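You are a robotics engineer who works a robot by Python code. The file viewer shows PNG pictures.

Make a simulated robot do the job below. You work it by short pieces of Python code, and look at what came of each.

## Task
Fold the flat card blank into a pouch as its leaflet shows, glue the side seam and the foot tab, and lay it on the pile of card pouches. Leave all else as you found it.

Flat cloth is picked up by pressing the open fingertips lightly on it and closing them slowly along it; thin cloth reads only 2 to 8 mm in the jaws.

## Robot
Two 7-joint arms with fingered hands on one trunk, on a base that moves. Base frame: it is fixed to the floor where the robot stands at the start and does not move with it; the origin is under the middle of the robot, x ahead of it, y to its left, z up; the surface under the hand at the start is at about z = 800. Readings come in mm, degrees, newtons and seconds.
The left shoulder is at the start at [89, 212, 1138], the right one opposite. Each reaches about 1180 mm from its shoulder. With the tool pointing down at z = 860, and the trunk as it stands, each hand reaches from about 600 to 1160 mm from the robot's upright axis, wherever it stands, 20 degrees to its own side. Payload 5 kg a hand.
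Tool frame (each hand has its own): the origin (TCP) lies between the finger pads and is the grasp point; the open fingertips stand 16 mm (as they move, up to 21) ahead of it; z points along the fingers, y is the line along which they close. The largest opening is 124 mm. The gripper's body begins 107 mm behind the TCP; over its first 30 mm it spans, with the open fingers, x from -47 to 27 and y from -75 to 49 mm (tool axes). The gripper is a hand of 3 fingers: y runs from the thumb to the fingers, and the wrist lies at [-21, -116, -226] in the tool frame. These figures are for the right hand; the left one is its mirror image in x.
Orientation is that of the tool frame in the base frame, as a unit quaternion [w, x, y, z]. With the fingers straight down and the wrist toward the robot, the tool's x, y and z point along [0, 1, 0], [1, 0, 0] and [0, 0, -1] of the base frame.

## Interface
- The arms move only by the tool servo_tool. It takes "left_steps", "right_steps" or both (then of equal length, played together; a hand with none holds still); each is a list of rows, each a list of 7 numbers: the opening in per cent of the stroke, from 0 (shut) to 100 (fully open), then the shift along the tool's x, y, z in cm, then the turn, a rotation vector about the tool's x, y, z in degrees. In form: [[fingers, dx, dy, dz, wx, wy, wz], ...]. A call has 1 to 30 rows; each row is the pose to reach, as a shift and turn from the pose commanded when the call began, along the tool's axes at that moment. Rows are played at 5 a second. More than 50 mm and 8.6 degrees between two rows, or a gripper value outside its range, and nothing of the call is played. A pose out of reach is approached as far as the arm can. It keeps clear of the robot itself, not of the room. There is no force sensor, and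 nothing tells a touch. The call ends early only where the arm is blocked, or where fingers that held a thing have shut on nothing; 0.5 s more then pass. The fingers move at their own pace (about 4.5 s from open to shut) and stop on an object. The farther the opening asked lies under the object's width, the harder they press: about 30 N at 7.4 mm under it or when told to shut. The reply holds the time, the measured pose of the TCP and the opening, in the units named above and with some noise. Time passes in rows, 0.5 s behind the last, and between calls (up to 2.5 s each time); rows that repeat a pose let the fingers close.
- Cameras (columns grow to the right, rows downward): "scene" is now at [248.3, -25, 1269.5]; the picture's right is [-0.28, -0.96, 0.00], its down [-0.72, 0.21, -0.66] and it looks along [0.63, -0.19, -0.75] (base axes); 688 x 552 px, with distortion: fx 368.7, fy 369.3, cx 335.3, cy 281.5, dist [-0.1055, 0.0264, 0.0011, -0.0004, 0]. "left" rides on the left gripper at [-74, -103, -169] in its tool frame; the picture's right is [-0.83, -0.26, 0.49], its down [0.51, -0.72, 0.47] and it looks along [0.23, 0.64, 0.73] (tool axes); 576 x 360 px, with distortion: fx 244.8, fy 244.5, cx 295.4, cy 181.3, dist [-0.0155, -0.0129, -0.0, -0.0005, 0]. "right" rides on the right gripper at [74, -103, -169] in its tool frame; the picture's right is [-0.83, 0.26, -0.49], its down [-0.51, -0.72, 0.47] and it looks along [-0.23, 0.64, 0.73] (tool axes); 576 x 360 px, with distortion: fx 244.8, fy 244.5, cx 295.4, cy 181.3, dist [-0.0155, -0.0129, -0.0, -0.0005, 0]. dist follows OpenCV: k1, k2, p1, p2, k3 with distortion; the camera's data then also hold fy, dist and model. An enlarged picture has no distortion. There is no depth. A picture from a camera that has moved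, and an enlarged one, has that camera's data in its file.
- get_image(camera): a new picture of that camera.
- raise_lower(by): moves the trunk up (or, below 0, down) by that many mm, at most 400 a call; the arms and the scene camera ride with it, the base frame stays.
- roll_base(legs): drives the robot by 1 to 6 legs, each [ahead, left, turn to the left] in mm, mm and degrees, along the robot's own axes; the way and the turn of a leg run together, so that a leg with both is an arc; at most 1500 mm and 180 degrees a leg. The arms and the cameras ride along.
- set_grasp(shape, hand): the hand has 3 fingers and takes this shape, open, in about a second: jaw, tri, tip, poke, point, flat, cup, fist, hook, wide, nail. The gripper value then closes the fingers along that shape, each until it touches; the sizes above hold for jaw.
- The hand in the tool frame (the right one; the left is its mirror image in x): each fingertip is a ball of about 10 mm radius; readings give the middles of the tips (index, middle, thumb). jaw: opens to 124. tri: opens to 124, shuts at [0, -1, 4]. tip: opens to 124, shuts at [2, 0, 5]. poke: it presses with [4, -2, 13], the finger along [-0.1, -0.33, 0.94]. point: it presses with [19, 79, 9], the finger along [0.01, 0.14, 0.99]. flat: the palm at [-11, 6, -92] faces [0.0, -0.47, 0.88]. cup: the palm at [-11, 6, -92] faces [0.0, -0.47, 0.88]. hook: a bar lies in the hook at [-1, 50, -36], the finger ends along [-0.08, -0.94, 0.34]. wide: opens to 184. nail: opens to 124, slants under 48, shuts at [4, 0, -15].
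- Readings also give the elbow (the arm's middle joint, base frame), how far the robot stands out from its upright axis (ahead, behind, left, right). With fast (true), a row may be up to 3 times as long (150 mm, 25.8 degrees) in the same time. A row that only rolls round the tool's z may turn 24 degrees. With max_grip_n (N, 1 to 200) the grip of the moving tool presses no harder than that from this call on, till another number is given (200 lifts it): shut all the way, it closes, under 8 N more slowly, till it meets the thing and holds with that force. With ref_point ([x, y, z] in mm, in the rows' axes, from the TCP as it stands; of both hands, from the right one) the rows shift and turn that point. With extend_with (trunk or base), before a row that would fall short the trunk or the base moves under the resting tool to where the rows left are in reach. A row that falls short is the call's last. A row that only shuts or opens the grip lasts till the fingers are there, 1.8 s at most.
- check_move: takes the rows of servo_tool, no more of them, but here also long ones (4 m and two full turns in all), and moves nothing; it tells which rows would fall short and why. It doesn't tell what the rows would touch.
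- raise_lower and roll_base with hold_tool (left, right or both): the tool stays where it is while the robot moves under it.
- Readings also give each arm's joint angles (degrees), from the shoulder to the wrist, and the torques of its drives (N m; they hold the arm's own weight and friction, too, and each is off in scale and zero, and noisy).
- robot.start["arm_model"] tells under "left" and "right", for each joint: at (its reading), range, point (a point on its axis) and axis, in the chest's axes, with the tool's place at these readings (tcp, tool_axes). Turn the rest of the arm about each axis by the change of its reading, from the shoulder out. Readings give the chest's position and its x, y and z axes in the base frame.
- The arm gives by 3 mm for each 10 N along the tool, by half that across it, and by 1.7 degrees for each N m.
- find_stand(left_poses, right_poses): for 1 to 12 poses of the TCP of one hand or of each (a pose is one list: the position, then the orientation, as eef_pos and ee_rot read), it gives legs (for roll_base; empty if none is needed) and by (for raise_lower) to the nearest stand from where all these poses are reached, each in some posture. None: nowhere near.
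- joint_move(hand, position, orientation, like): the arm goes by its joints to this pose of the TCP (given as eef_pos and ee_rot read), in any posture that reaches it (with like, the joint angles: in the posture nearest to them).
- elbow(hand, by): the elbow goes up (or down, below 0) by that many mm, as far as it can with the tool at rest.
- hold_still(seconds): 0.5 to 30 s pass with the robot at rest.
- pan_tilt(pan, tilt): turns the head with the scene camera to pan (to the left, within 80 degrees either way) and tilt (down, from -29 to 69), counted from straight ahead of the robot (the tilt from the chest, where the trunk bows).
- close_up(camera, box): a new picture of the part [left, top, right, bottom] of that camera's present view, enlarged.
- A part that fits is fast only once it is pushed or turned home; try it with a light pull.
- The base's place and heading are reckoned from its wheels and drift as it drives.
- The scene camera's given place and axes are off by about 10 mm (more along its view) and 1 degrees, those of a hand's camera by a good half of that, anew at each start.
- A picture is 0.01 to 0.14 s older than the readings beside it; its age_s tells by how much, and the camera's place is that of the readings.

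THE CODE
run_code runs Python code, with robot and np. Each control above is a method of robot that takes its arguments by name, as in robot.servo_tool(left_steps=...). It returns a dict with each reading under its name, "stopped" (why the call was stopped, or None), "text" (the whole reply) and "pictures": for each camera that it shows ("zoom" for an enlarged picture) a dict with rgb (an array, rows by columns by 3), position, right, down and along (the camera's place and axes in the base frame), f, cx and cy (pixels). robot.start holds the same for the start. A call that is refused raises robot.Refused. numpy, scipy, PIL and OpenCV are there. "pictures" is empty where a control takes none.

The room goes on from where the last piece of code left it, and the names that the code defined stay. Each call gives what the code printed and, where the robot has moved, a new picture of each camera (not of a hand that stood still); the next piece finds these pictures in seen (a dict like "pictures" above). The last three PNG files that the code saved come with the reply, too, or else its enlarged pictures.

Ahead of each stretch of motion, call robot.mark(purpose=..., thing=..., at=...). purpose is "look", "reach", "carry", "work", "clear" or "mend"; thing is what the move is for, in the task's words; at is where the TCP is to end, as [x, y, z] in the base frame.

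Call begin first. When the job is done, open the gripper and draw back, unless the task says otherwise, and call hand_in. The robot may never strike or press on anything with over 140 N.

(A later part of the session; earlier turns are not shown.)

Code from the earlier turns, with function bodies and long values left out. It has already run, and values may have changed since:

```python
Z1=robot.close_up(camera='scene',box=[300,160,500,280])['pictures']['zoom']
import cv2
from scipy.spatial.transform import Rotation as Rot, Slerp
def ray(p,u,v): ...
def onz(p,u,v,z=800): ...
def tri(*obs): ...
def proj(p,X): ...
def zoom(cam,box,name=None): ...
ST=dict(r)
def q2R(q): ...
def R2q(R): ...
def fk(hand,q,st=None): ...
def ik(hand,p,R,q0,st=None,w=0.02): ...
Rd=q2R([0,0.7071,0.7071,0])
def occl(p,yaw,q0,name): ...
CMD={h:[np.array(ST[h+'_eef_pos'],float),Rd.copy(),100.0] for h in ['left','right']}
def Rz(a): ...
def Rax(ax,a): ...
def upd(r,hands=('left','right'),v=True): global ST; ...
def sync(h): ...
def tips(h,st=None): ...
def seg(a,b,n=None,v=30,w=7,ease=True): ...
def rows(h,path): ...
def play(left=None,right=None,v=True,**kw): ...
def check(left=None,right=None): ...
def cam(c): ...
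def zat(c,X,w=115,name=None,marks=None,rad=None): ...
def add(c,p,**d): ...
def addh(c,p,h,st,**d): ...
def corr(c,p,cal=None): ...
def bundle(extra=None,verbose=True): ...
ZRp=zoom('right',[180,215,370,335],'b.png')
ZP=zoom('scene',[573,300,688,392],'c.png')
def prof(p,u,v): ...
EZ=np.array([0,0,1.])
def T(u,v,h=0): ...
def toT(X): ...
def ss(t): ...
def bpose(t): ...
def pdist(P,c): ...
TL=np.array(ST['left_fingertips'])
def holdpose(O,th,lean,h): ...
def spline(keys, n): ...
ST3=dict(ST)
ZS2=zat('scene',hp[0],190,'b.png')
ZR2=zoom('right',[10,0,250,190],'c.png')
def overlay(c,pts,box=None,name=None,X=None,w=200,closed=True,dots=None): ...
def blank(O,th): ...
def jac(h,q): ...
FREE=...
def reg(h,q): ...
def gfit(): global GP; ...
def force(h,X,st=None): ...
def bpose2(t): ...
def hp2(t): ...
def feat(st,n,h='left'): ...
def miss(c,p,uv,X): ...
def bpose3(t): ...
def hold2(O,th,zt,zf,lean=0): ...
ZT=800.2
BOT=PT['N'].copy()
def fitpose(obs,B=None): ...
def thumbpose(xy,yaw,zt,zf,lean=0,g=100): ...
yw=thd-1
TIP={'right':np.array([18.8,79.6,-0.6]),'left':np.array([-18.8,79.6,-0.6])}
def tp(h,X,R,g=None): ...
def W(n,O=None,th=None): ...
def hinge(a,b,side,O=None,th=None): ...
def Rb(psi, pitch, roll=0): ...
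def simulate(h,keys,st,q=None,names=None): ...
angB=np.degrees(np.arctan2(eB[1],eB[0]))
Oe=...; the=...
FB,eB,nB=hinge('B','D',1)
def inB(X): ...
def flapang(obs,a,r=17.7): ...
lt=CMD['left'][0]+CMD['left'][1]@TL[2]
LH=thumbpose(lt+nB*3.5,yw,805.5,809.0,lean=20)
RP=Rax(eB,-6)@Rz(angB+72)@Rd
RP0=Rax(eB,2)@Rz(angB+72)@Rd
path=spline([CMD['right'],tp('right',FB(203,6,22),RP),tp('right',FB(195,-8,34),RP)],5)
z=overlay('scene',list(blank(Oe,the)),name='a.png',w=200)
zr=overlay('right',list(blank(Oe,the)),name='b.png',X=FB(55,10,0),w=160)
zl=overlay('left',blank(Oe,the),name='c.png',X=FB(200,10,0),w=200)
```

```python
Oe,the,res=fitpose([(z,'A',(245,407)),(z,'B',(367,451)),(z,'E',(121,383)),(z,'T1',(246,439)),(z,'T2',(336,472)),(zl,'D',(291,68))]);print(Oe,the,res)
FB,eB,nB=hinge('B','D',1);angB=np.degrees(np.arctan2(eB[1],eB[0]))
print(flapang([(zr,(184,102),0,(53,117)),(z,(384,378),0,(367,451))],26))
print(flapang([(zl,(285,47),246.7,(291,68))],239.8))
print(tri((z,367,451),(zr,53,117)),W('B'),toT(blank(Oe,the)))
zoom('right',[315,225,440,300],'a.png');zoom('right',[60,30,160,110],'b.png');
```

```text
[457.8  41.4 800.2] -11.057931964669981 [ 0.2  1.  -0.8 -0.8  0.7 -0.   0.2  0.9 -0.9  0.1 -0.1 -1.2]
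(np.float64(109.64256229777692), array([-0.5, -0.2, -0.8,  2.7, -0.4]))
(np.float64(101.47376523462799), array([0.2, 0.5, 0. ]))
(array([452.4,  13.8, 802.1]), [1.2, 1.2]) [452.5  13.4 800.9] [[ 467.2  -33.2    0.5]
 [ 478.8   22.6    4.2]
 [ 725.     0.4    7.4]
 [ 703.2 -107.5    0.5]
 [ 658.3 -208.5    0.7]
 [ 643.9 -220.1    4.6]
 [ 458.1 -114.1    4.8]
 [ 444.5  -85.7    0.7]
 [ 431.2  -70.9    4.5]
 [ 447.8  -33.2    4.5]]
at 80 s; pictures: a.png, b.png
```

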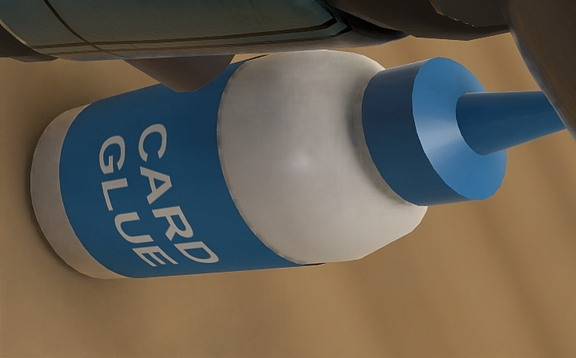

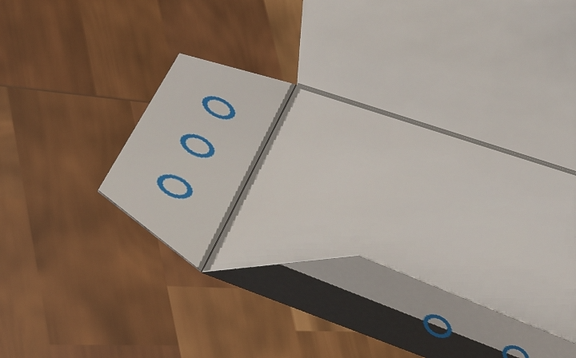

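```python
zs2,zr2_=corr('scene',ZS2),corr('right',ZR2)
P3,R3=np.array(ST3['left_eef_pos']),q2R(ST3['left_ee_rot'])
def intool(X): return (R3.T@(X-P3))*[-1,1,1]
def onx(uv,x):
    o,d=ray(zs2,*uv);o2=R3.T@(o-P3);d2=R3.T@d;t=(-x-o2[0])/d2[0];return (o2+t*d2)*[-1,1,1]
print('iMCP',intool(tri((zs2,393,103),(zr2_,346,168))[0]),'mMCP',intool(tri((zs2,402,64),(zr2_,381,154))[0]),'iPIP',intool(tri((zs2,418,203),(zr2_,356,238))[0]),'mPIP',intool(tri((zs2,467,163),(zr2_,407,237))[0]))
print('thumb base',onx((238,58),3),'tMCP',onx((214,155),3))
zb=zat('right',BOT,96,'a.png');zb2=zat('left',BOT-[0,0,50],200,'b.png');print(BOT)
print(tri((corr('scene',ZP),96,128),(corr('right',ZRp),108,56),(corr('scene',Z1),207,291)),tri((corr('right',ZRp),518,331),(corr('scene',Z1),650,231)))
```

```text
iMCP [ 19.7  39.5 -98.8] mMCP [ -11.6   43.6 -100.9] iPIP [ 22.7  55.2 -42.9] mPIP [ -6.2  80.8 -47.4]
thumb base [   3.   -36.6 -111.9] tMCP [  3.  -51.9 -57.1]
[ 673.2 -161.3  924.6]
(array([ 711.9, -228.1,  821.9]), [0.2, 0.8, 0.7]) (array([ 682. , -484.6,  819.7]), [0.1, 0.1])
at 83 s; pictures: a.png, b.png
```

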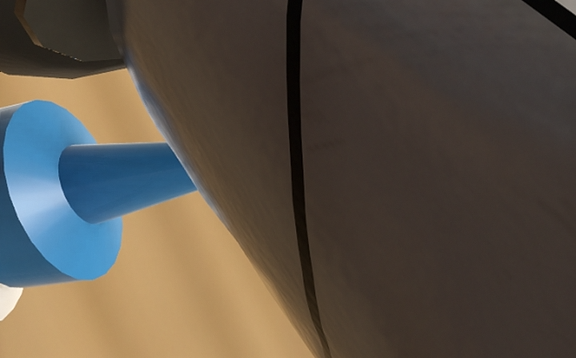

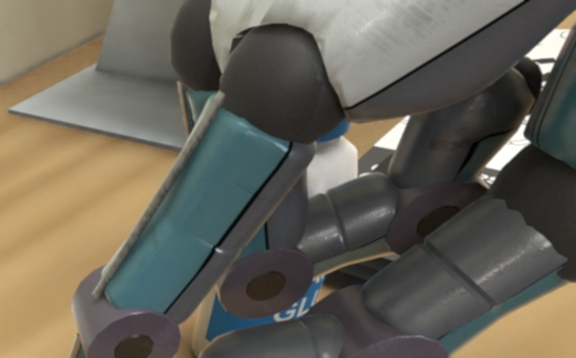

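```python
def chain(pts,rs):
    o=[]
    for a,b,ra,rb in zip(pts[:-1],pts[1:],rs[:-1],rs[1:]):
        a,b=np.array(a,float),np.array(b,float);n=max(2,int(np.linalg.norm(b-a)/(0.6*min(ra,rb)+2))+1)
        for t in np.linspace(0,1,n): o.append(np.r_[a+(b-a)*t,ra+(rb-ra)*t])
    return o
BODY=chain([(8,28,-108),(0,-25,-145)],[19,26])+chain([(-18,30,-110),(-18,-25,-145)],[19,26])+chain([(-15,-40,-165),(-21,-90,-190)],[35,40])+chain([(-21,-110,-215),(-21,-116,-226)],[55,55])+chain([(10,-75,-180),(74,-105,-178)],[10,20])
def model(shape,gap=38):
    g=gap/2+10
    if shape=='point':
        f=chain([(19,78,0),(18,75,-20),(17,68,-44),(12,39,-97)],[10,14,15,13])+chain([(-14,43,-99),(-16,28,-44),(-15,2,-47),(-14,-9,-68)],[13,15,14,10])+chain([(23,39,-33),(24,14,-36),(16,-12,-60),(3,-37,-112)],[11,16,17,20])
    else:
        f=chain([(9,g,5),(9,g*.8+12,-13),(9,g*.55+25,-40),(12,39,-97)],[10,14,15,13])+chain([(-16,g,5),(-16,g*.8+15,-13),(-16,g*.55+40,-42),(-14,43,-99)],[10,14,15,13])+chain([(0,-g,4),(0,-g*.75-12,-22),(2,-g*.45-20,-55),(3,-37,-112)],[11,16,17,20])
    return np.array(BODY+f)
def place(h,M,pose):
    X=M[:,:3]*([-1,1,1] if h=='left' else 1);return np.c_[X@pose[1].T+pose[0],M[:,3]]
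def clear(A,B): return (np.linalg.norm(A[:,None,:3]-B[None,:,:3],axis=2)-A[:,None,3]-B[None,:,3]).min()
def ctable(A):
    t=toT(A[:,:3]);du=np.maximum(498-t[:,0],0);dh=np.maximum(t[:,2],0)+np.maximum(-30-t[:,2],0);return (np.hypot(du,dh)-A[:,3]).min()
def bottleM(c,n): # c: point on axis 44 above base
    return np.array(chain([c-n*26,c+n*26],[20,19.5])+chain([c+n*44,c+n*49],[12,12])+chain([c+n*58,c+n*79],[4.7,1.7]))
AL=12
nt=np.array([np.cos(np.radians(AL)),0,-np.sin(np.radians(AL))]);ct=np.array([0,0,4.]);NT=ct+nt*80
def Rglue(psi,ta,tb):
    R=Rb(angB+psi,-AL,180) # nozzle straight down
    n=-EZ+np.tan(np.radians(ta))*eB+np.tan(np.radians(tb))*nB;n/=np.linalg.norm(n)
    ax=np.cross(-EZ,n);return Rax(ax,np.degrees(np.arcsin(np.linalg.norm(ax))))@R
RLh=Rax(eB,-18)@Rz(angB-55)@Rd
TIP['left']=np.array([-19,78,-0.3])
LP=tp('left',FB(240,18,7),RLh);LM=place('left',model('point'),LP)
print('left wrist',toT(LP[0]+RLh@[21,-116,-226]))
for psi in [0,15,30,45]:
  for ta,tb in [(-20,10),(-28,15),(-28,25),(-35,10),(-35,25)]:
    R=Rglue(psi,ta,tb);o=[]
    for a in [41,130,223]:
        pose=[FB(a,9,4)-R@NT,R];H=place('right',model('jaw'),pose);Bm=place('right',bottleM(ct,nt),pose)
        o.append([round(ctable(H)),round(clear(H,LM)),round(clear(Bm,LM))])
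    print(psi,ta,tb,round(np.degrees(np.arccos(-(R@nt)[2]))),o,'wrist near',FB(41,9,4)-R@NT+R@[-21,-116,-226])
```

```text
left wrist [714.4  60.  165.8]
0 -20 10 22 [[64, 119, 126], [61, 55, 59], [33, 0, -1]] wrist near [263.6 -54.2 911.8]
0 -28 15 31 [[56, 115, 120], [55, 50, 55], [37, 4, 0]] wrist near [275.7 -66.6 927.9]
0 -28 25 35 [[49, 121, 127], [47, 56, 62], [32, 14, 4]] wrist near [266.  -73.9 902.9]
0 -35 10 36 [[54, 104, 107], [54, 39, 42], [52, -2, -3]] wrist near [298.6 -68.1 960.9]
0 -35 25 40 [[45, 112, 119], [44, 47, 54], [38, 13, 3]] wrist near [281.  -82.3 926.3]
15 -20 10 22 [[60, 129, 126], [56, 61, 59], [24, 6, -1]] wrist near [ 280.2 -115.4  890. ]
15 -28 15 31 [[52, 122, 120], [51, 56, 55], [25, 9, 0]] wrist near [ 289.4 -125.   897.8]
15 -28 25 35 [[45, 128, 127], [41, 63, 62], [25, 18, 4]] wrist near [ 279.4 -127.8  865.4]
15 -35 10 36 [[50, 111, 107], [50, 46, 42], [32, 3, -3]] wrist near [ 310.1 -127.3  931.5]
15 -35 25 40 [[41, 119, 119], [40, 54, 54], [25, 16, 3]] wrist near [ 291.5 -135.1  886.3]
30 -20 10 22 [[56, 136, 126], [48, 67, 59], [4, 11, -1]] wrist near [ 312.3 -169.   865.7]
30 -28 15 31 [[47, 130, 120], [45, 64, 55], [6, 14, 0]] wrist near [ 318.5 -175.4  864.5]
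30 -28 25 35 [[41, 136, 127], [32, 70, 62], [9, 23, 4]] wrist near [ 308.6 -174.2  826.7]
30 -35 10 36 [[46, 118, 107], [46, 53, 42], [5, 9, -3]] wrist near [ 336.  -178.2  896.3]
30 -35 25 40 [[36, 127, 119], [33, 61, 54], [9, 21, 3]] wrist near [ 317.2 -179.8  843.4]
45 -20 10 22 [[50, 129, 126], [38, 65, 59], [-18, 15, -1]] wrist near [ 357.9 -211.4  840.5]
45 -28 15 31 [[41, 124, 120], [32, 60, 55], [-18, 18, 0]] wrist near [ 360.8 -214.6  830.2]
45 -28 25 35 [[34, 132, 127], [17, 67, 62], [-24, 27, 4]] wrist near [ 351.5 -209.8  789.4]
45 -35 10 36 [[39, 114, 107], [39, 49, 42], [-20, 14, -3]] wrist near [ 374.5 -217.5  857.8]
45 -35 25 40 [[29, 125, 119], [19, 59, 54], [-26, 25, 3]] wrist near [ 356.5 -213.4  800.7]
at 83 s; pictures: none, as the robot has not moved
```

```python
FREE['right'].append((ST['right_joint angles'],ST['right_joint torques']))
path=[tp('right',FB(*a),RP) for a in [(188,-9,28),(178,-8,21),(170,-3,18),(166,2.5,17),(165,7,14.5),(165,9,10),(165,9,4.5)]]
robot.mark(purpose='work',thing='side seam flap',at=path[-1][0].round().tolist())
r=play(right=path);print(inB(tips('right')[0]))
LP=tp('left',FB(240,18,22),RLh)
robot.mark(purpose='reach',thing='side seam flap',at=LP[0].round().tolist())
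c=CMD['left'];mid=tp('left',FB(235,55,55),Rax(eB,-18)@Rz(angB-15)@Rd)
r=play(left=spline([c,[c[0]+[0,3,20],c[1],100],mid],6))
FREE['left'].append((ST['left_joint angles'],ST['left_joint torques']))
r=robot.set_grasp(shape='point',hand='left');upd(r,['left'])
r=play(left=seg(CMD['left'],LP))
FREE['left'].append((ST['left_joint angles'],ST['left_joint torques']));gfit()
print(inB(tips('left')[0]))
z=overlay('scene',[FB(239.8,17.7,1),FB(223.3,8.8,1),tips('left')[0],FB(246.7,0,0)],name='a.png',w=115)
zr=overlay('right',[FB(239.8,17.7,1),FB(223.3,8.8,1),tips('left')[0]],name='b.png',w=130)
zl=overlay('left',[FB(239.8,17.7,1),FB(223.3,8.8,1),tips('left')[0]],name='c.png',w=130)
```

```text
t 84.4 stopped None
right [585.2, -104.3, 815.6] err [-0.6 -1.5  2.6] [ 0.6 -0.4  0.1] gap 118.7 q [-31.9, 136.9, 47.4, 114.5, 87.5, -28.8, 12.4] elb [339.1, -518.5, 1265.2]
   tips [[19.1, 77.8, 0.4], [-13.7, -9.0, -68.8], [22.7, 36.8, -32.3]] tau [37.3, 10.3, 12.87, -0.06, 0.06, 0.48, 0.21]
[164.4   6.7   7.4]
t 86.2 stopped None
left [636.4, 52.8, 844.8] err [-0.4  0.9  1.5] [ 0.1  0.1 -0. ] gap 120.3 q [135.8, 46.9, -117.7, 110.1, 76.8, -26.3, 45.1] elb [338.3, 536.8, 1196.3]
   tips [[-8.8, 70.9, 4.3], [14.5, 72.2, 4.7], [-0.1, -72.3, 1.9]] tau [34.75, -3.53, 18.12, -0.13, -0.06, 1.59, 0.37]
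t 87.8 stopped None
left [636.2, 52.8, 844.9] err [-0.6  0.9  1.6] [0.2 0.2 0.1] gap 0.0 q [135.8, 46.9, -117.6, 110.2, 76.7, -26.4, 45.3] elb [338.3, 536.8, 1196.3]
   tips [[-18.8, 77.9, -0.7], [14.2, -8.7, -66.2], [-23.8, 39.7, -31.6]] tau [34.87, -2.34, 18.56, -1.56, -0.08, 1.71, 0.32]
t 89.8 stopped None
left [680.6, 35.8, 799.0] err [ 0.4  0.  -0.1] [-0.4 -0.   0.2] gap 0.0 q [112.2, 42.4, -92.1, 88.6, 125.0, -41.2, -44.7] elb [362.6, 509.6, 1059.0]
   tips [[-18.9, 76.9, -0.3], [14.2, -9.3, -69.0], [-22.9, 36.8, -32.2]] tau [38.83, 1.99, 18.34, 3.22, 0.98, 1.0, 0.38]
[240.   19.3  22.1]
at 90 s; pictures: scene, right, left, a.png, b.png, c.png
```

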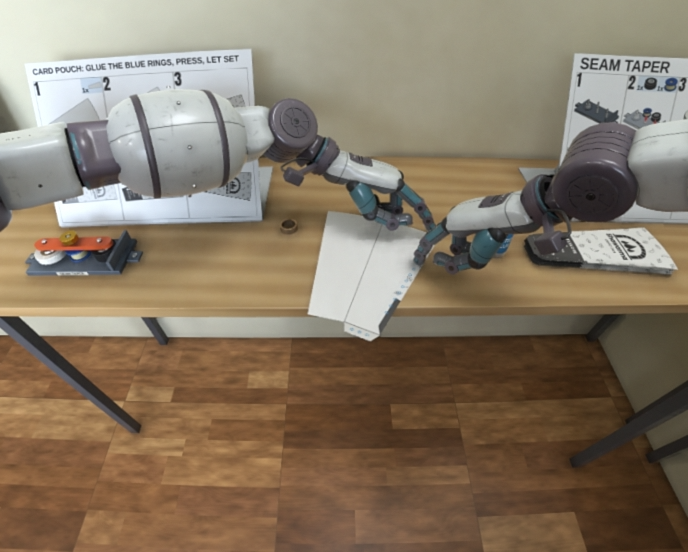

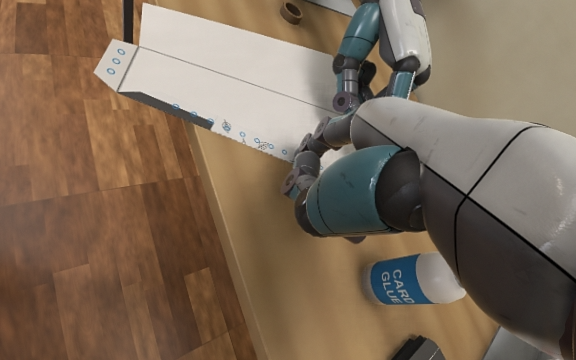

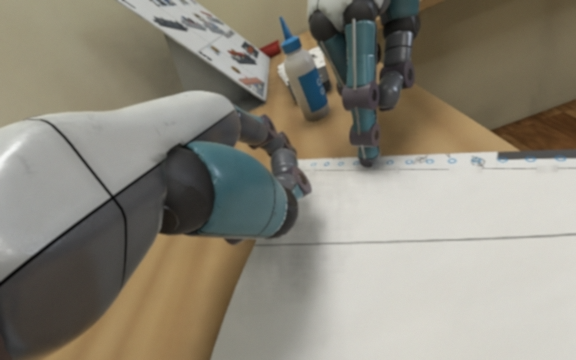

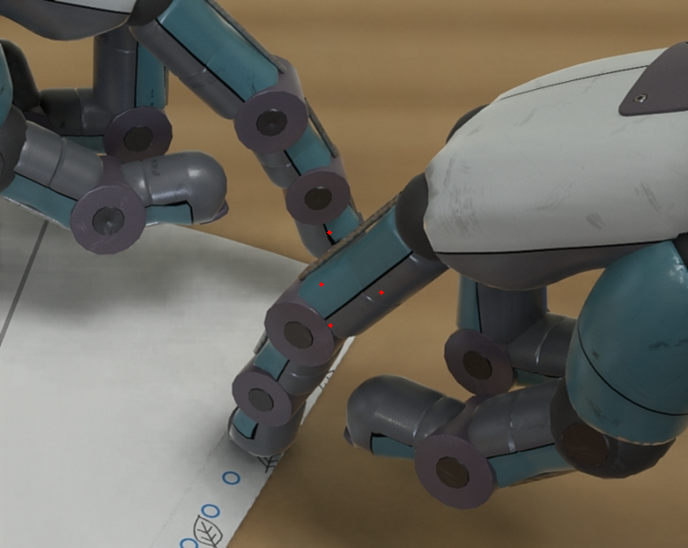

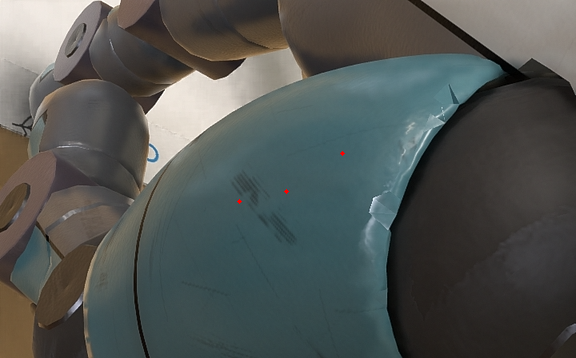

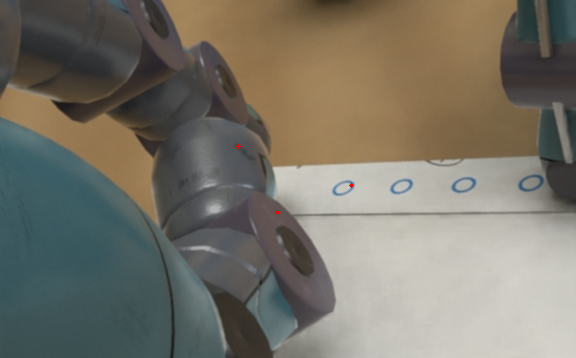

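```python
zl1=zl
z=overlay('scene',list(blank(Oe,the)),name='a.png',w=170)
zl=overlay('left',[FB(41.6+15.14*i,9,1) for i in range(13)],name='b.png',box=[380,100,576,222])
zb=zat('left',BOT-[0,0,60],200,'c.png')
```

```text
at 90 s; pictures: a.png, b.png, c.png
```

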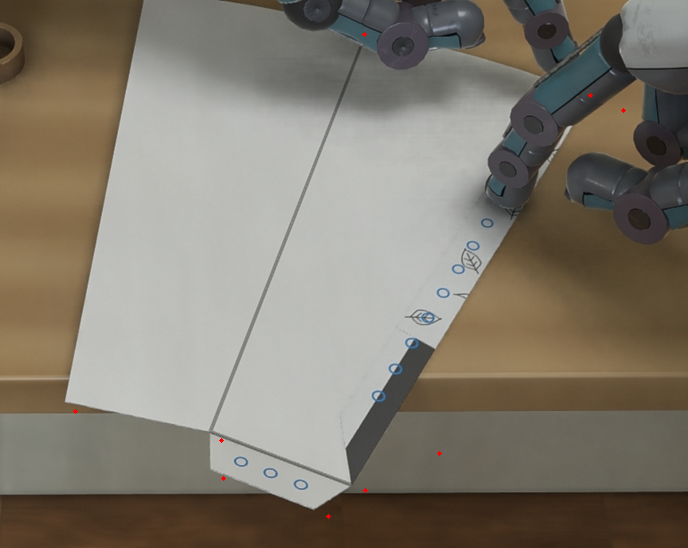

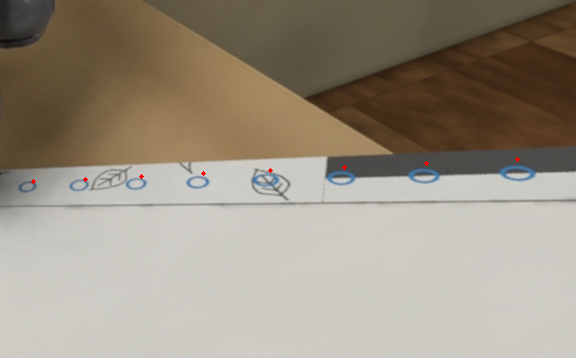

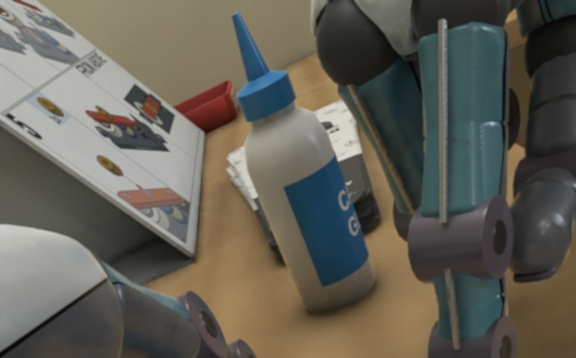

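```python
Oe,the,res=fitpose([(z,'A',(211,432)),(z,'B',(351,484)),(z,'E',(65,402)),(z,'T1',(210,468)),(z,'T2',(314,509))]);print(Oe,the,res)
FB,eB,nB=hinge('B','D',1);angB=np.degrees(np.arctan2(eB[1],eB[0]))
print([inB(onz(z,*uv,801.4))[:2] for uv in [(378,396),(395,369),(412,343),(443,293),(458,269),(473,246),(487,223)]])
print([inB(onz(zl,*uv,801.4))[:2] for uv in [(517,173),(424,176),(341,178),(198,182),(136,183),(79,185),(27,187)]])
print([inB(onz(zl1,*uv,801.4))[:2] for uv in [(530,183),(464,185),(401,186),(342,188)]])
print(tri((z,378,396),(zl,517,173)),tri((z,487,223),(zl,27,187)))
print('bottle tip miss',miss('left',zb,(236,13),BOT))
LP=tp('left',FB(240,17,5),RLh)
robot.mark(purpose='work',thing='side seam flap',at=LP[0].round().tolist())
r=play(left=seg(CMD['left'],LP,n=4));print(inB(tips('left')[0]),force('left',tips('left')[0]))
```

```text
[460.2  46.5 800.2] -11.914445511973883 [-0.9  0.2  0.5 -0.5  0.2 -1.   0.1  1.6  0.1 -0.3]
[array([40.7,  8.7]), array([56. ,  8.6]), array([71.2,  8.2]), array([101.4,   8.2]), array([116.5,   8.1]), array([131.6,   7.8]), array([146.8,   7.8])]
[array([42.1,  9.1]), array([57.3,  9.1]), array([72.5,  8.9]), array([102.9,   8.6]), array([118.1,   8.2]), array([133.4,   8.2]), array([148.6,   8.4])]
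[array([179.2,   8. ]), array([194.2,   7.9]), array([209.6,   7.5]), array([225.1,   7.5])]
(array([496.6,  13.8, 800.7]), [0.4, 0.4]) (array([597.9, -20.1, 800.6]), [0.6, 0.6])
bottle tip miss [0.9 0.1 1.4]
t 91.1 stopped None
left [680.2, 36.8, 784.2] err [-0.8  0.3  2.1] [-0.4  0.1  0.3] gap 0.0 q [111.3, 42.1, -92.8, 87.8, 125.8, -40.3, -46.3] elb [363.2, 506.3, 1056.7]
   tips [[-19.0, 79.1, 0.5], [14.2, -9.3, -69.0], [-22.9, 36.8, -32.2]] tau [35.37, 0.99, 15.71, 2.76, 0.57, 0.38, 0.29]
[240.2  16.3   7.2] (array([0.1, 2.1, 4.6]), [-3.02, -1.36, -2.71, 0.34, -0.57, -0.42, -0.08], [0.19, -0.02, 0.02, 0.05, -0.02, -0.01, 0.02])
at 91 s; pictures: scene, right, left
```

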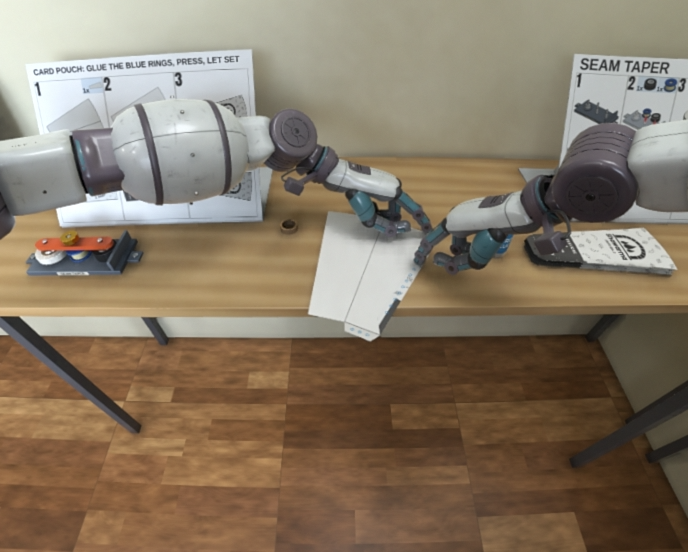

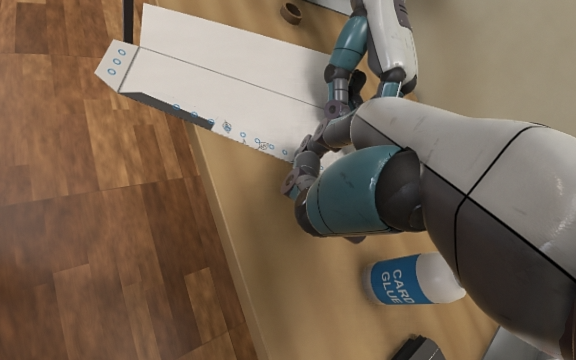

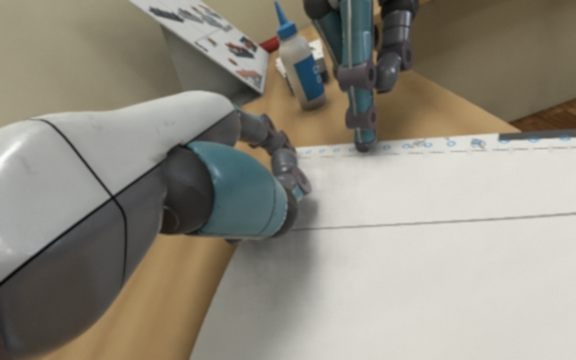

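```python
PILE=np.array([[712,-228],[787,-459],[682,-485],[655,-240],[657,-220],[701,-211]],float)
from matplotlib.path import Path as MP
```

```text
Traceback (most recent call last):
  File "code52", line 3, in <module>
    from matplotlib.path import Path as MP
ModuleNotFoundError: No module named 'matplotlib'
at 91 s; pictures: none, as the robot has not moved
```

```python
PILE=np.array([[712,-228],[787,-459],[682,-485],[655,-240],[657,-220],[701,-211]],np.float32)
def cpile(A):
    return min(np.hypot(max(0,-cv2.pointPolygonTest(PILE,(float(x),float(y)),True)-3),max(0,zz-822.5))-r_ for x,y,zz,r_ in A)
AL=14;HG=49
nt=np.array([np.cos(np.radians(AL)),0,-np.sin(np.radians(AL))]);ct=np.array([0,0,2.]);NT=ct+nt*(124.4-HG)
def gpose(psi,back=0,up=0,g=47):
    R=Rb(psi,AL);return [np.r_[BOT[:2],ZT+HG+up]-R@ct-R[:,2]*back,R,g]
for psi in [-10,0,10,20,30,45,60]:
    H=place('right',model('jaw',58),gpose(psi));print(psi,round(ctable(H)),round(cpile(H)),gpose(psi)[0]+gpose(psi)[1]@[-21,-116,-226])
RG=Rglue(17,-24,24)
def gl(a,b=8.3,h=4,g=None,R=None):
    R=RG if R is None else R
    return [FB(a,b,h)-R@NT,R,CMD['right'][2] if g is None else g]
for psi in [10,35]:
    keys=[CMD['right'],[[565,-165,890],Rb(psi+10,55,-50),100],gpose(psi,70),gpose(psi),gpose(psi,0,50),[[620,-120,925],Rb(psi-20,40,-80),47],gl(41,h=30),gl(224)]
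    print(psi);simulate('right',keys,ST,names=['mid','pre','grasp','up','roll','near','far'])
    check(right=keys[1:])
```

```text
-10 23 8 [470.5  -7.7 884. ]
0 23 4 [446.9 -45.3 884. ]
10 23 2 [430.2 -86.3 884. ]
20 23 1 [ 420.9 -129.7  884. ]
30 23 1 [ 419.2 -174.   884. ]
45 23 1 [ 431.2 -239.3  884. ]
60 23 3 [ 459.6 -299.3  884. ]
10
mid [-62.4 119.4  75.8 141.4   5.2 -84.1 121.6] 0.0 elb [ 256.1 -609.3 1100.4] wr [ 344.7 -183.4 1015.9]
pre [ -65.   130.1   74.8  134.1    0.1 -107.7  171. ] 108.1 elb [ 322.4 -553.3 1077.4] wr [ 378.9 -125.3  977.8]
grasp [ -65.   134.3   76.4  123.9    3.6 -101.8  171. ] 108.0 elb [ 346.9 -527.4 1074.7] wr [ 448.5 -109.8  967.1]
up [ -65.   134.2   80.3  125.8    3.5 -105.   171. ] 85.7 elb [ 347.1 -527.7 1077.1] wr [ 443.3 -102.6  997.4]
roll [ -47.1  143.3   55.6  133.    -0.9 -109.4  126.8] 32.9 elb [ 391.9 -471.8 1181.9] wr [375.2 -77.9 979.8]
near [-54.6 146.   39.7 137.3 -54.4 -93.9  56.6] 0.0 elb [ 402.9 -458.  1122.1] wr [ 278.  -117.8  867.3]
far [-49.7 142.8  39.2 116.3 -54.5 -77.1  76.8] 0.0 elb [ 388.  -480.9 1155.1] wr [ 451.9 -174.7  841.3]
right hand would fall short: row 2, 3, 4, 5 (row 2: joint 1, 7 at its end (1 is at the shoulder); short by 15.0 mm and 24.0 degrees; another posture of the arm reaches the last pose; with extend_with the robot looks for a place from which the rows are in reach)
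right fingertips at the last pose, as now bent (base frame): [[693.0, -4.0, 888.0], [617.0, -89.0, 879.0], [657.0, -34.0, 866.0]]
35
mid [-63.4 107.3  78.3 137.1   6.6 -45.5 106.1] 0.0 elb [ 167.1 -656.1 1108. ] wr [ 373.2 -274.8 1015.9]
pre [-65.  113.6  73.3 134.4  -4.9 -69.8 171. ] 69.1 elb [ 212.  -634.5 1093.2] wr [ 380.7 -244.2  968.6]
grasp [-65.  122.3  74.4 126.3  -2.  -70.  171. ] 73.8 elb [ 273.  -595.8 1084.6] wr [ 438.4 -205.2  956.6]
up [-65.  121.3  78.2 128.5  -1.3 -71.7 171. ] 54.2 elb [ 267.  -600.5 1087.9] wr [ 432.9 -202.3  986.6]
roll [-49.3 125.2  56.9 135.1 -20.1 -73.5 119.5] 13.2 elb [ 293.6 -583.1 1154.4] wr [ 380.3 -185.3  979.7]
near [-54.6 146.   39.7 137.3 -54.4 -93.9  56.6] 0.0 elb [ 402.9 -458.  1122.2] wr [ 278.  -117.8  867.3]
far [-49.7 142.8  39.2 116.3 -54.5 -77.1  76.8] 0.0 elb [ 388.  -480.9 1155.1] wr [ 451.9 -174.7  841.3]
right hand would fall short: row 2, 3, 4, 5 (row 2: joint 1, 7 at its end (1 is at the shoulder); short by 17.0 mm and 18.0 degrees; another posture of the arm reaches the last pose; with extend_with the robot looks for a place from which the rows are in reach)
right fingertips at the last pose, as now bent (base frame): [[693.0, -4.0, 888.0], [617.0, -89.0, 879.0], [657.0, -34.0, 866.0]]
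at 91 s; pictures: scene
```

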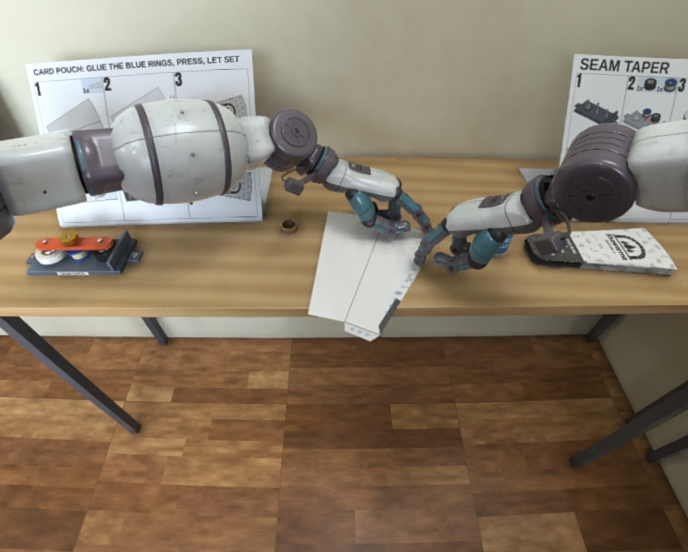

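```python
BM=bottleM(np.r_[BOT[:2],ZT+44],EZ);LM=place('left',model('point'),CMD['left'])
for psi in [60,72]:
    c=CMD['right']
    keys=[c,[c[0]+[-8,-8,24],c[1],100],[[590,-190,880],Rb(psi+5,48,-38),100],gpose(psi,62,8),gpose(psi),gpose(psi,0,50),[[610,-110,915],Rb(psi-30,45,-85),47],gl(41,h=30),gl(224)]
    print(psi);simulate('right',keys,ST,names=['lift','mid','pre','grasp','up','roll','near','far'])
    for k,sh,g in [(2,'point',0),(2,'jaw',124),(3,'jaw',80),(4,'jaw',58)]:
        H=place('right',model(sh,g),keys[k]);print(k,round(ctable(H)),round(cpile(H)),round(clear(H,BM)),round(clear(H,LM)))
    print([round(clear(place('right',model('point'),p),BM)) for p in spline(keys[:3],None)])
    check(right=keys[1:])
```

```text
60
lift [-29.6 135.5  47.6 115.9  90.  -31.1  10.8] 0.0 elb [ 324.7 -526.3 1277.1] wr [ 538.7 -196.  1073.5]
mid [-65.  103.7  78.7 126.2   7.9 -17.4 107.9] 0.0 elb [ 137.9 -666.4 1107.7] wr [ 427.8 -353.2  988.6]
pre [-65.  106.3  75.  123.4  -8.3 -28.9 171. ] 45.1 elb [ 157.7 -659.2 1102.5] wr [ 438.9 -348.6  958.4]
grasp [-65.  114.7  74.1 120.   -7.3 -33.7 171. ] 52.2 elb [ 220.3 -630.  1092.4] wr [ 471.  -296.6  943.1]
up [-65.  113.   77.7 122.1  -6.2 -33.9 171. ] 34.0 elb [ 209.  -636.3 1096.3] wr [ 466.6 -297.8  972.3]
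roll [-48.1 117.7  58.3 132.3 -23.4 -44.7 114.5] 9.1 elb [ 242.2 -619.3 1154. ] wr [ 405.8 -240.9  991.6]
near [-59.  142.1  44.9 137.3 -56.1 -89.3  53.4] 0.0 elb [ 384.3 -483.5 1093.7] wr [ 278.  -117.8  867.3]
far [-53.9 139.2  45.2 116.3 -56.6 -72.8  73.8] 0.0 elb [ 372.4 -502.8 1128.3] wr [ 451.9 -174.7  841.3]
2 94 89 8 148
2 43 68 7 147
3 46 23 46 160
4 23 3 8 97
[60, 61, 55, 50, 45, 43, 41, 42, 37, 28, 20, 13, 8, 8]
right hand would fall short: row 3, 4, 5, 6 (row 3: joint 1, 7 at its end (1 is at the shoulder); short by 22.0 mm and 19.0 degrees; another posture of the arm reaches the last pose; with extend_with the robot looks for a place from which the rows are in reach)
right fingertips at the last pose, as now bent (base frame): [[693.0, -4.0, 888.0], [617.0, -89.0, 879.0], [657.0, -34.0, 866.0]]
72
lift [-29.6 135.5  47.6 115.9  90.  -31.1  10.8] 0.0 elb [ 324.7 -526.3 1277.1] wr [ 538.7 -196.  1073.5]
mid [-39.2 107.9  49.9 119.8  96.2   2.9  20.8] 0.0 elb [ 165.1 -656.8 1165.8] wr [ 465.2 -383.3  988.6]
pre [-51.1 110.4  53.1 113.4 112.   22.   51.9] 0.0 elb [ 188.1 -648.2 1133.2] wr [ 474.7 -397.5  906.5]
grasp [-52.7 118.8  51.7 111.8 121.4  28.4  45. ] 0.0 elb [ 249.4 -615.2 1131. ] wr [ 493.3 -340.3  883.5]
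up [-46.  117.1  50.  115.  127.9  25.6  41. ] 0.0 elb [ 236.  -622.9 1157.7] wr [ 493.3 -340.3  933.5]
roll [-23.1 128.9  26.6 127.4 129.8  40.8 -29. ] 0.0 elb [ 272.1 -571.9 1281.5] wr [ 437.4 -280.5  991.6]
near [ -54.6  146.    39.8  137.3  125.6   93.9 -123.4] 0.0 elb [ 402.9 -458.  1122.1] wr [ 277.9 -117.7  867.4]
far [ -49.7  142.8   39.2  116.3  125.5   77.1 -103.2] 0.0 elb [ 388.  -480.9 1155.1] wr [ 451.8 -174.6  841.4]
2 94 86 13 139
2 44 73 0 138
3 46 23 46 170
4 23 6 8 105
[60, 60, 54, 48, 43, 40, 39, 41, 33, 23, 17, 13]
every row is in reach
right fingertips at the last pose, as now bent (base frame): [[693.0, -4.0, 888.0], [617.0, -89.0, 879.0], [657.0, -34.0, 866.0]]
at 91 s; pictures: scene
```

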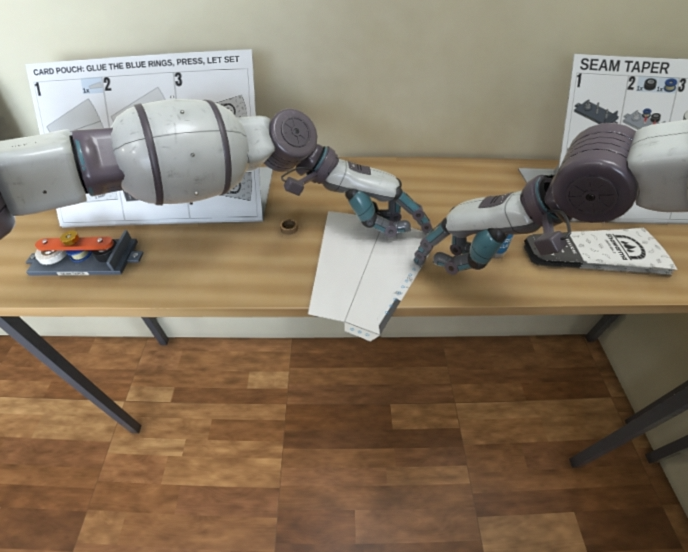

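```python
PSI=72
c=CMD['right']
keys=[c,[c[0]+[-10,-6,22],c[1],100],[[575,-222,872],Rb(80,42,-33),100]]
path=spline(keys,None)
print([round(clear(place('right',model('point'),p),BM)) for p in path],clear(place('right',model('jaw',124),keys[-1]),BM))
simulate('right',keys,ST)
robot.mark(purpose='reach',thing='glue bottle',at=gpose(PSI)[0].round().tolist())
r=play(right=path)
r=robot.set_grasp(shape='jaw',hand='right');upd(r,['right'])
check(right=[gpose(PSI,62,8),gpose(PSI)])
```

```text
[62, 62, 56, 49, 43, 40, 40, 40, 31, 24, 22, 26, 32] 30.894938870416567
0 [-29.7 135.7  47.5 116.1  89.2 -30.9  11.7] 0.0 elb [ 325.9 -525.  1277.1] wr [ 536.7 -194.  1071.5]
1 [-65.  100.9  77.4 118.3 163.   -6.5 -46.3] 6.3 elb [ 115.4 -673.1 1110.3] wr [ 453.3 -423.4  969.7]
t 94.2 stopped None
right [574.9, -222.4, 872.8] err [-0.1 -0.4  0.8] [-0.6  0.5 -0. ] gap 119.0 q [-67.5, 100.7, 79.7, 118.2, 164.5, -6.6, -48.2] elb [114.1, -676.6, 1103.2]
   tips [[19.1, 77.5, 0.2], [-13.7, -9.0, -68.8], [22.7, 36.8, -32.3]] tau [27.6, -7.0, 15.96, 3.39, 0.42, -0.04, 0.25]
t 95.1 stopped None
right [574.5, -222.5, 873.0] err [-0.5 -0.5  1. ] [-0.7  0.6 -0.1] gap 117.8 q [-67.5, 100.7, 79.8, 118.3, 164.5, -6.6, -48.2] elb [115.0, -675.1, 1110.2]
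   tips [[8.1, 70.2, 3.3], [-14.5, 67.3, 6.0], [1.9, -65.3, 4.0]] tau [26.96, -8.48, 16.23, 3.23, 0.47, 0.09, 0.23]
right hand would fall short: row 1, 2 (row 1: joint 1, 5 at its end (1 is at the shoulder); short by 79.0 mm and 47.0 degrees; another posture of the arm reaches the last pose; with extend_with the robot looks for a place from which the rows are in reach)
right fingertips at the last pose, as now bent (base frame): [[741.0, -180.0, 856.0], [739.0, -184.0, 834.0], [608.0, -140.0, 849.0]]
at 95 s; pictures: scene, right, left
```

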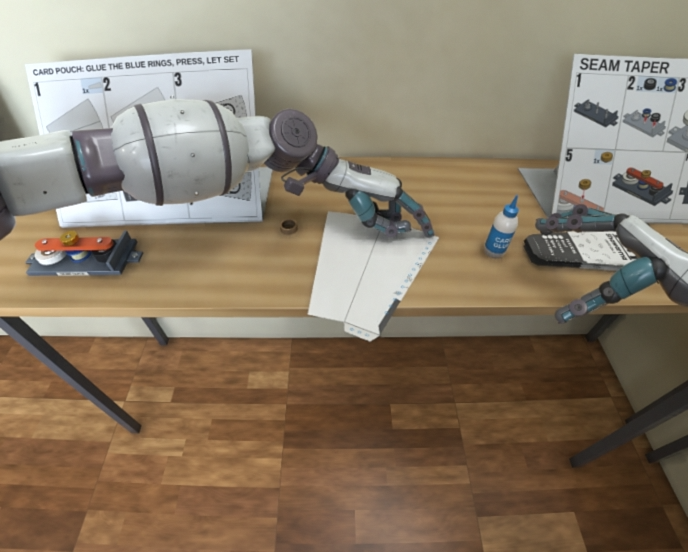

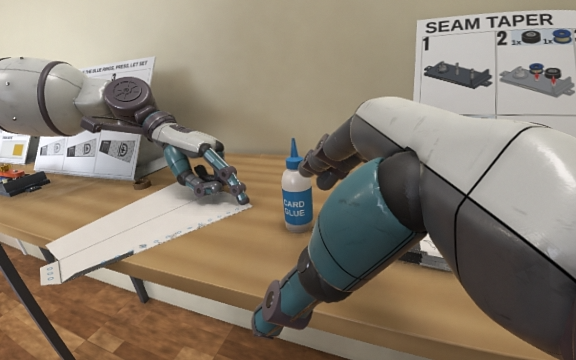

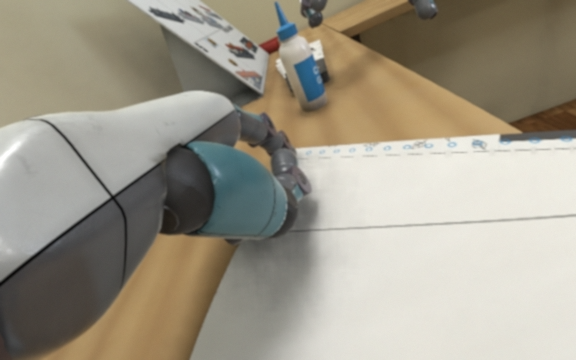

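```python
q0=np.array(ST['right_joint angles'])
pre=gpose(PSI,62,8,70)
q1,e=ik('right',pre[0],pre[1],[-45,112,48,113,118,24,45]);print(q1,e)
def jpath(h,q0,q1,target,n,lead=None):
    P0,R0,_=fk(h,q0);c=CMD[h];dp=c[0]-P0;dr=Rot.from_matrix(c[1]@R0.T).as_rotvec();out=[]
    for i in range(1,n+1):
        t=i/n;t=0.5*t+0.5*ss(t);tt=np.ones(7)*t
        if lead:
            for k,f in lead.items(): tt[k]=f(t)
        P,R,_=fk(h,q0+(q1-q0)*tt);R=Rot.from_matrix(R).as_matrix()
        out.append([P+dp*(1-t),Rot.from_rotvec(dr*(1-t)).as_matrix()@R,c[2]+(target[2]-c[2])*t])
    out[-1]=target;return out
path=jpath('right',q0,q1,pre,12)
for p in path:
    H=place('right',model('jaw',110),p);print(p[0],round(ctable(H)),round(cpile(H)),round(clear(H,BM)))
check(right=path+[gpose(PSI)])
zb=overlay('right',[BOT,np.r_[BOT[:2],ZT]],name='a.png',w=180)
```

```text
[-48.  111.4  49.  113.5 111.8  23.6  53.1] 0.004604906309397271
[ 579.8 -222.1  866.5] 45 45 30
[ 586.5 -222.4  860.2] 38 35 24
[ 594.8 -222.8  854. ] 31 26 22
[ 604.2 -223.4  849. ] 24 18 23
[ 614.4 -223.9  846. ] 20 12 29
[ 624.4 -224.3  845.4] 21 8 35
[ 633.5 -224.3  847.3] 25 8 42
[ 641.2 -224.   851.3] 31 9 48
[ 647.  -223.3  856.6] 35 12 52
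[ 650.8 -222.3  862.5] 39 16 54
[ 653.  -221.2  868.2] 42 20 56
[ 654.  -220.3  872.7] 46 23 56
every row is in reach
right fingertips at the last pose, as now bent (base frame): [[742.0, -180.0, 856.0], [742.0, -185.0, 833.0], [605.0, -140.0, 849.0]]
at 97 s; pictures: scene, a.png
```

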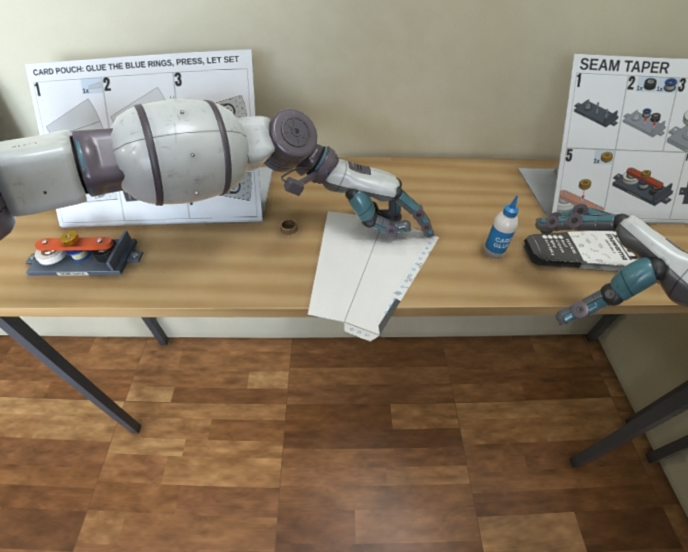

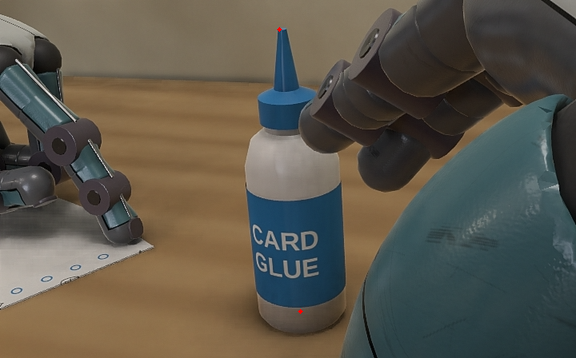

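```python
path=[[np.r_[p[:2],0.4*p[2]+0.6*872.7],R,g] for p,R,g in path]
check(right=path+[gpose(PSI)])
robot.mark(purpose='reach',thing='glue bottle',at=gpose(PSI)[0].round().tolist())
r=play(right=path,max_grip_n=4)
if not r['stopped']:
    BOT=BOT+[0.8,-0.3,0]
    r=play(right=seg(CMD['right'],gpose(PSI,g=47),n=7))
    print((tips('right')-[BOT[0],BOT[1],ZT])@Rz(PSI))
    zb=overlay('right',[BOT,np.r_[BOT[:2],ZT]],name='a.png',w=260)
    zb2=overlay('left',[BOT,np.r_[BOT[:2],ZT]],name='b.png',w=200)
    zb3=overlay('scene',[BOT,np.r_[BOT[:2],ZT]],name='c.png',w=130)
```

```text
every row is in reach
right fingertips at the last pose, as now bent (base frame): [[742.0, -180.0, 856.0], [742.0, -185.0, 833.0], [605.0, -140.0, 849.0]]
t 103.0 stopped None
right [655.5, -222.3, 871.7] err [ 1.5 -2.  -1. ] [-0.   0.1  0.2] gap 88.7 q [-67.6, 107.6, 73.2, 113.3, 115.0, 15.7, 44.5] elb [165.4, -655.7, 1092.8]
   tips [[7.6, 53.5, 5.3], [-16.6, 53.5, 4.7], [0.3, -55.4, 4.4]] tau [30.78, -6.69, 16.28, 3.35, -0.54, 1.26, 0.07]
t 104.9 stopped None
right [675.0, -164.0, 849.5] err [ 1.6 -0.6 -0.2] [-0.   0.1  0.2] gap 58.8 q [-55.2, 117.9, 55.2, 111.6, 121.5, 26.7, 43.6] elb [246.7, -620.4, 1121.2]
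   tips [[8.7, 37.7, 4.9], [-14.7, 38.2, 5.2], [0.1, -40.8, 3.3]] tau [36.21, 1.17, 15.46, 2.41, -0.67, 1.45, 0.03]
[[  5.  -39.4  56.5]
 [ -0.4 -39.9  33.7]
 [  1.1  39.1  48.6]]
at 105 s; pictures: scene, right, left, a.png, b.png, c.png
```

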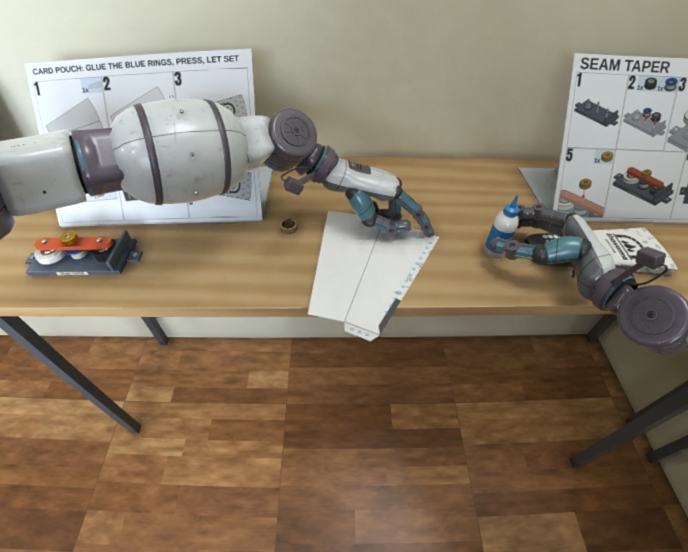

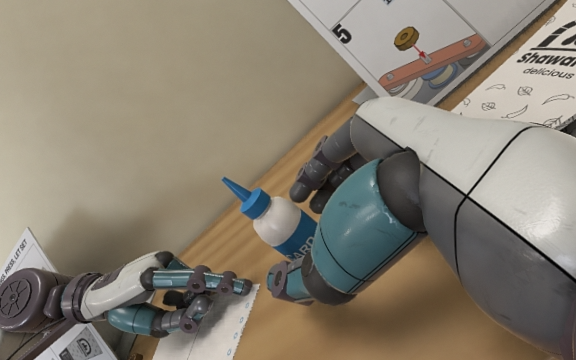

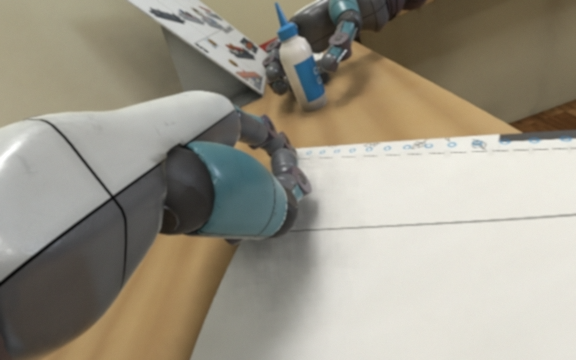

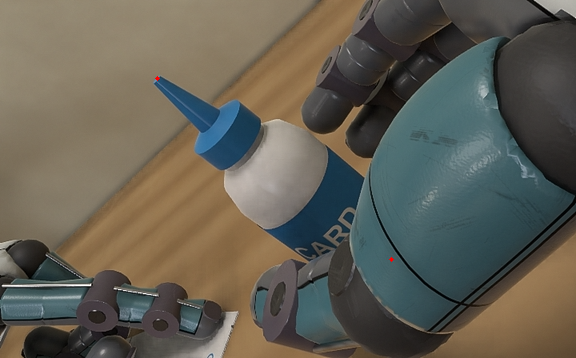

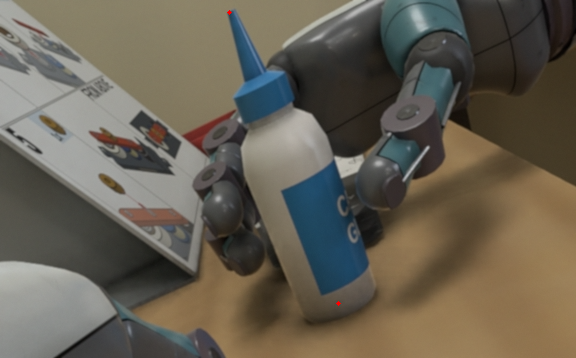

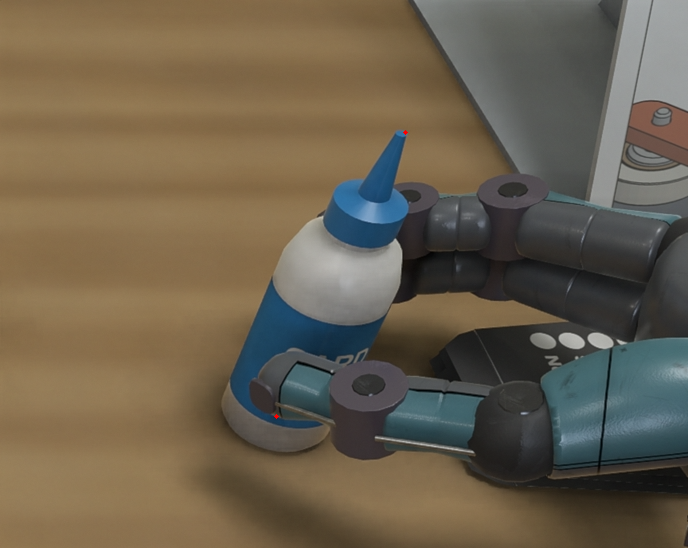

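```python
FREE['right'].append((ST['right_joint angles'],ST['right_joint torques']));gfit()
c=CMD['right'];GR=[c[0]+[-1.8,-0.3,0],c[1],0]
robot.mark(purpose='reach',thing='glue bottle',at=GR[0].round().tolist())
r=play(right=[[GR[0],GR[1],47],GR,GR],max_grip_n=5)
print((tips('right')-[BOT[0],BOT[1],ZT])@Rz(PSI))
STG=dict(ST)
zb=overlay('right',[BOT,np.r_[BOT[:2],ZT]],name='a.png',w=260)
zb2=overlay('left',[BOT,np.r_[BOT[:2],ZT]],name='b.png',w=200)
```

```text
t 106.7 stopped None
right [672.2, -165.7, 849.9] err [ 0.6 -2.   0.2] [-0.   0.1  0.2] gap 31.9 q [-53.4, 118.3, 52.8, 111.9, 121.2, 27.6, 44.5] elb [246.4, -619.4, 1127.8]
   tips [[7.5, 25.1, 4.9], [-16.5, 25.4, 5.0], [-0.2, -28.4, 4.0]] tau [36.08, 2.62, 15.4, 2.35, -0.87, 1.35, 0.05]
[[  2.2 -24.6  55.8]
 [ -3.5 -24.9  32.4]
 [ -0.8  28.9  48.6]]
at 107 s; pictures: scene, right, left, a.png, b.png
```

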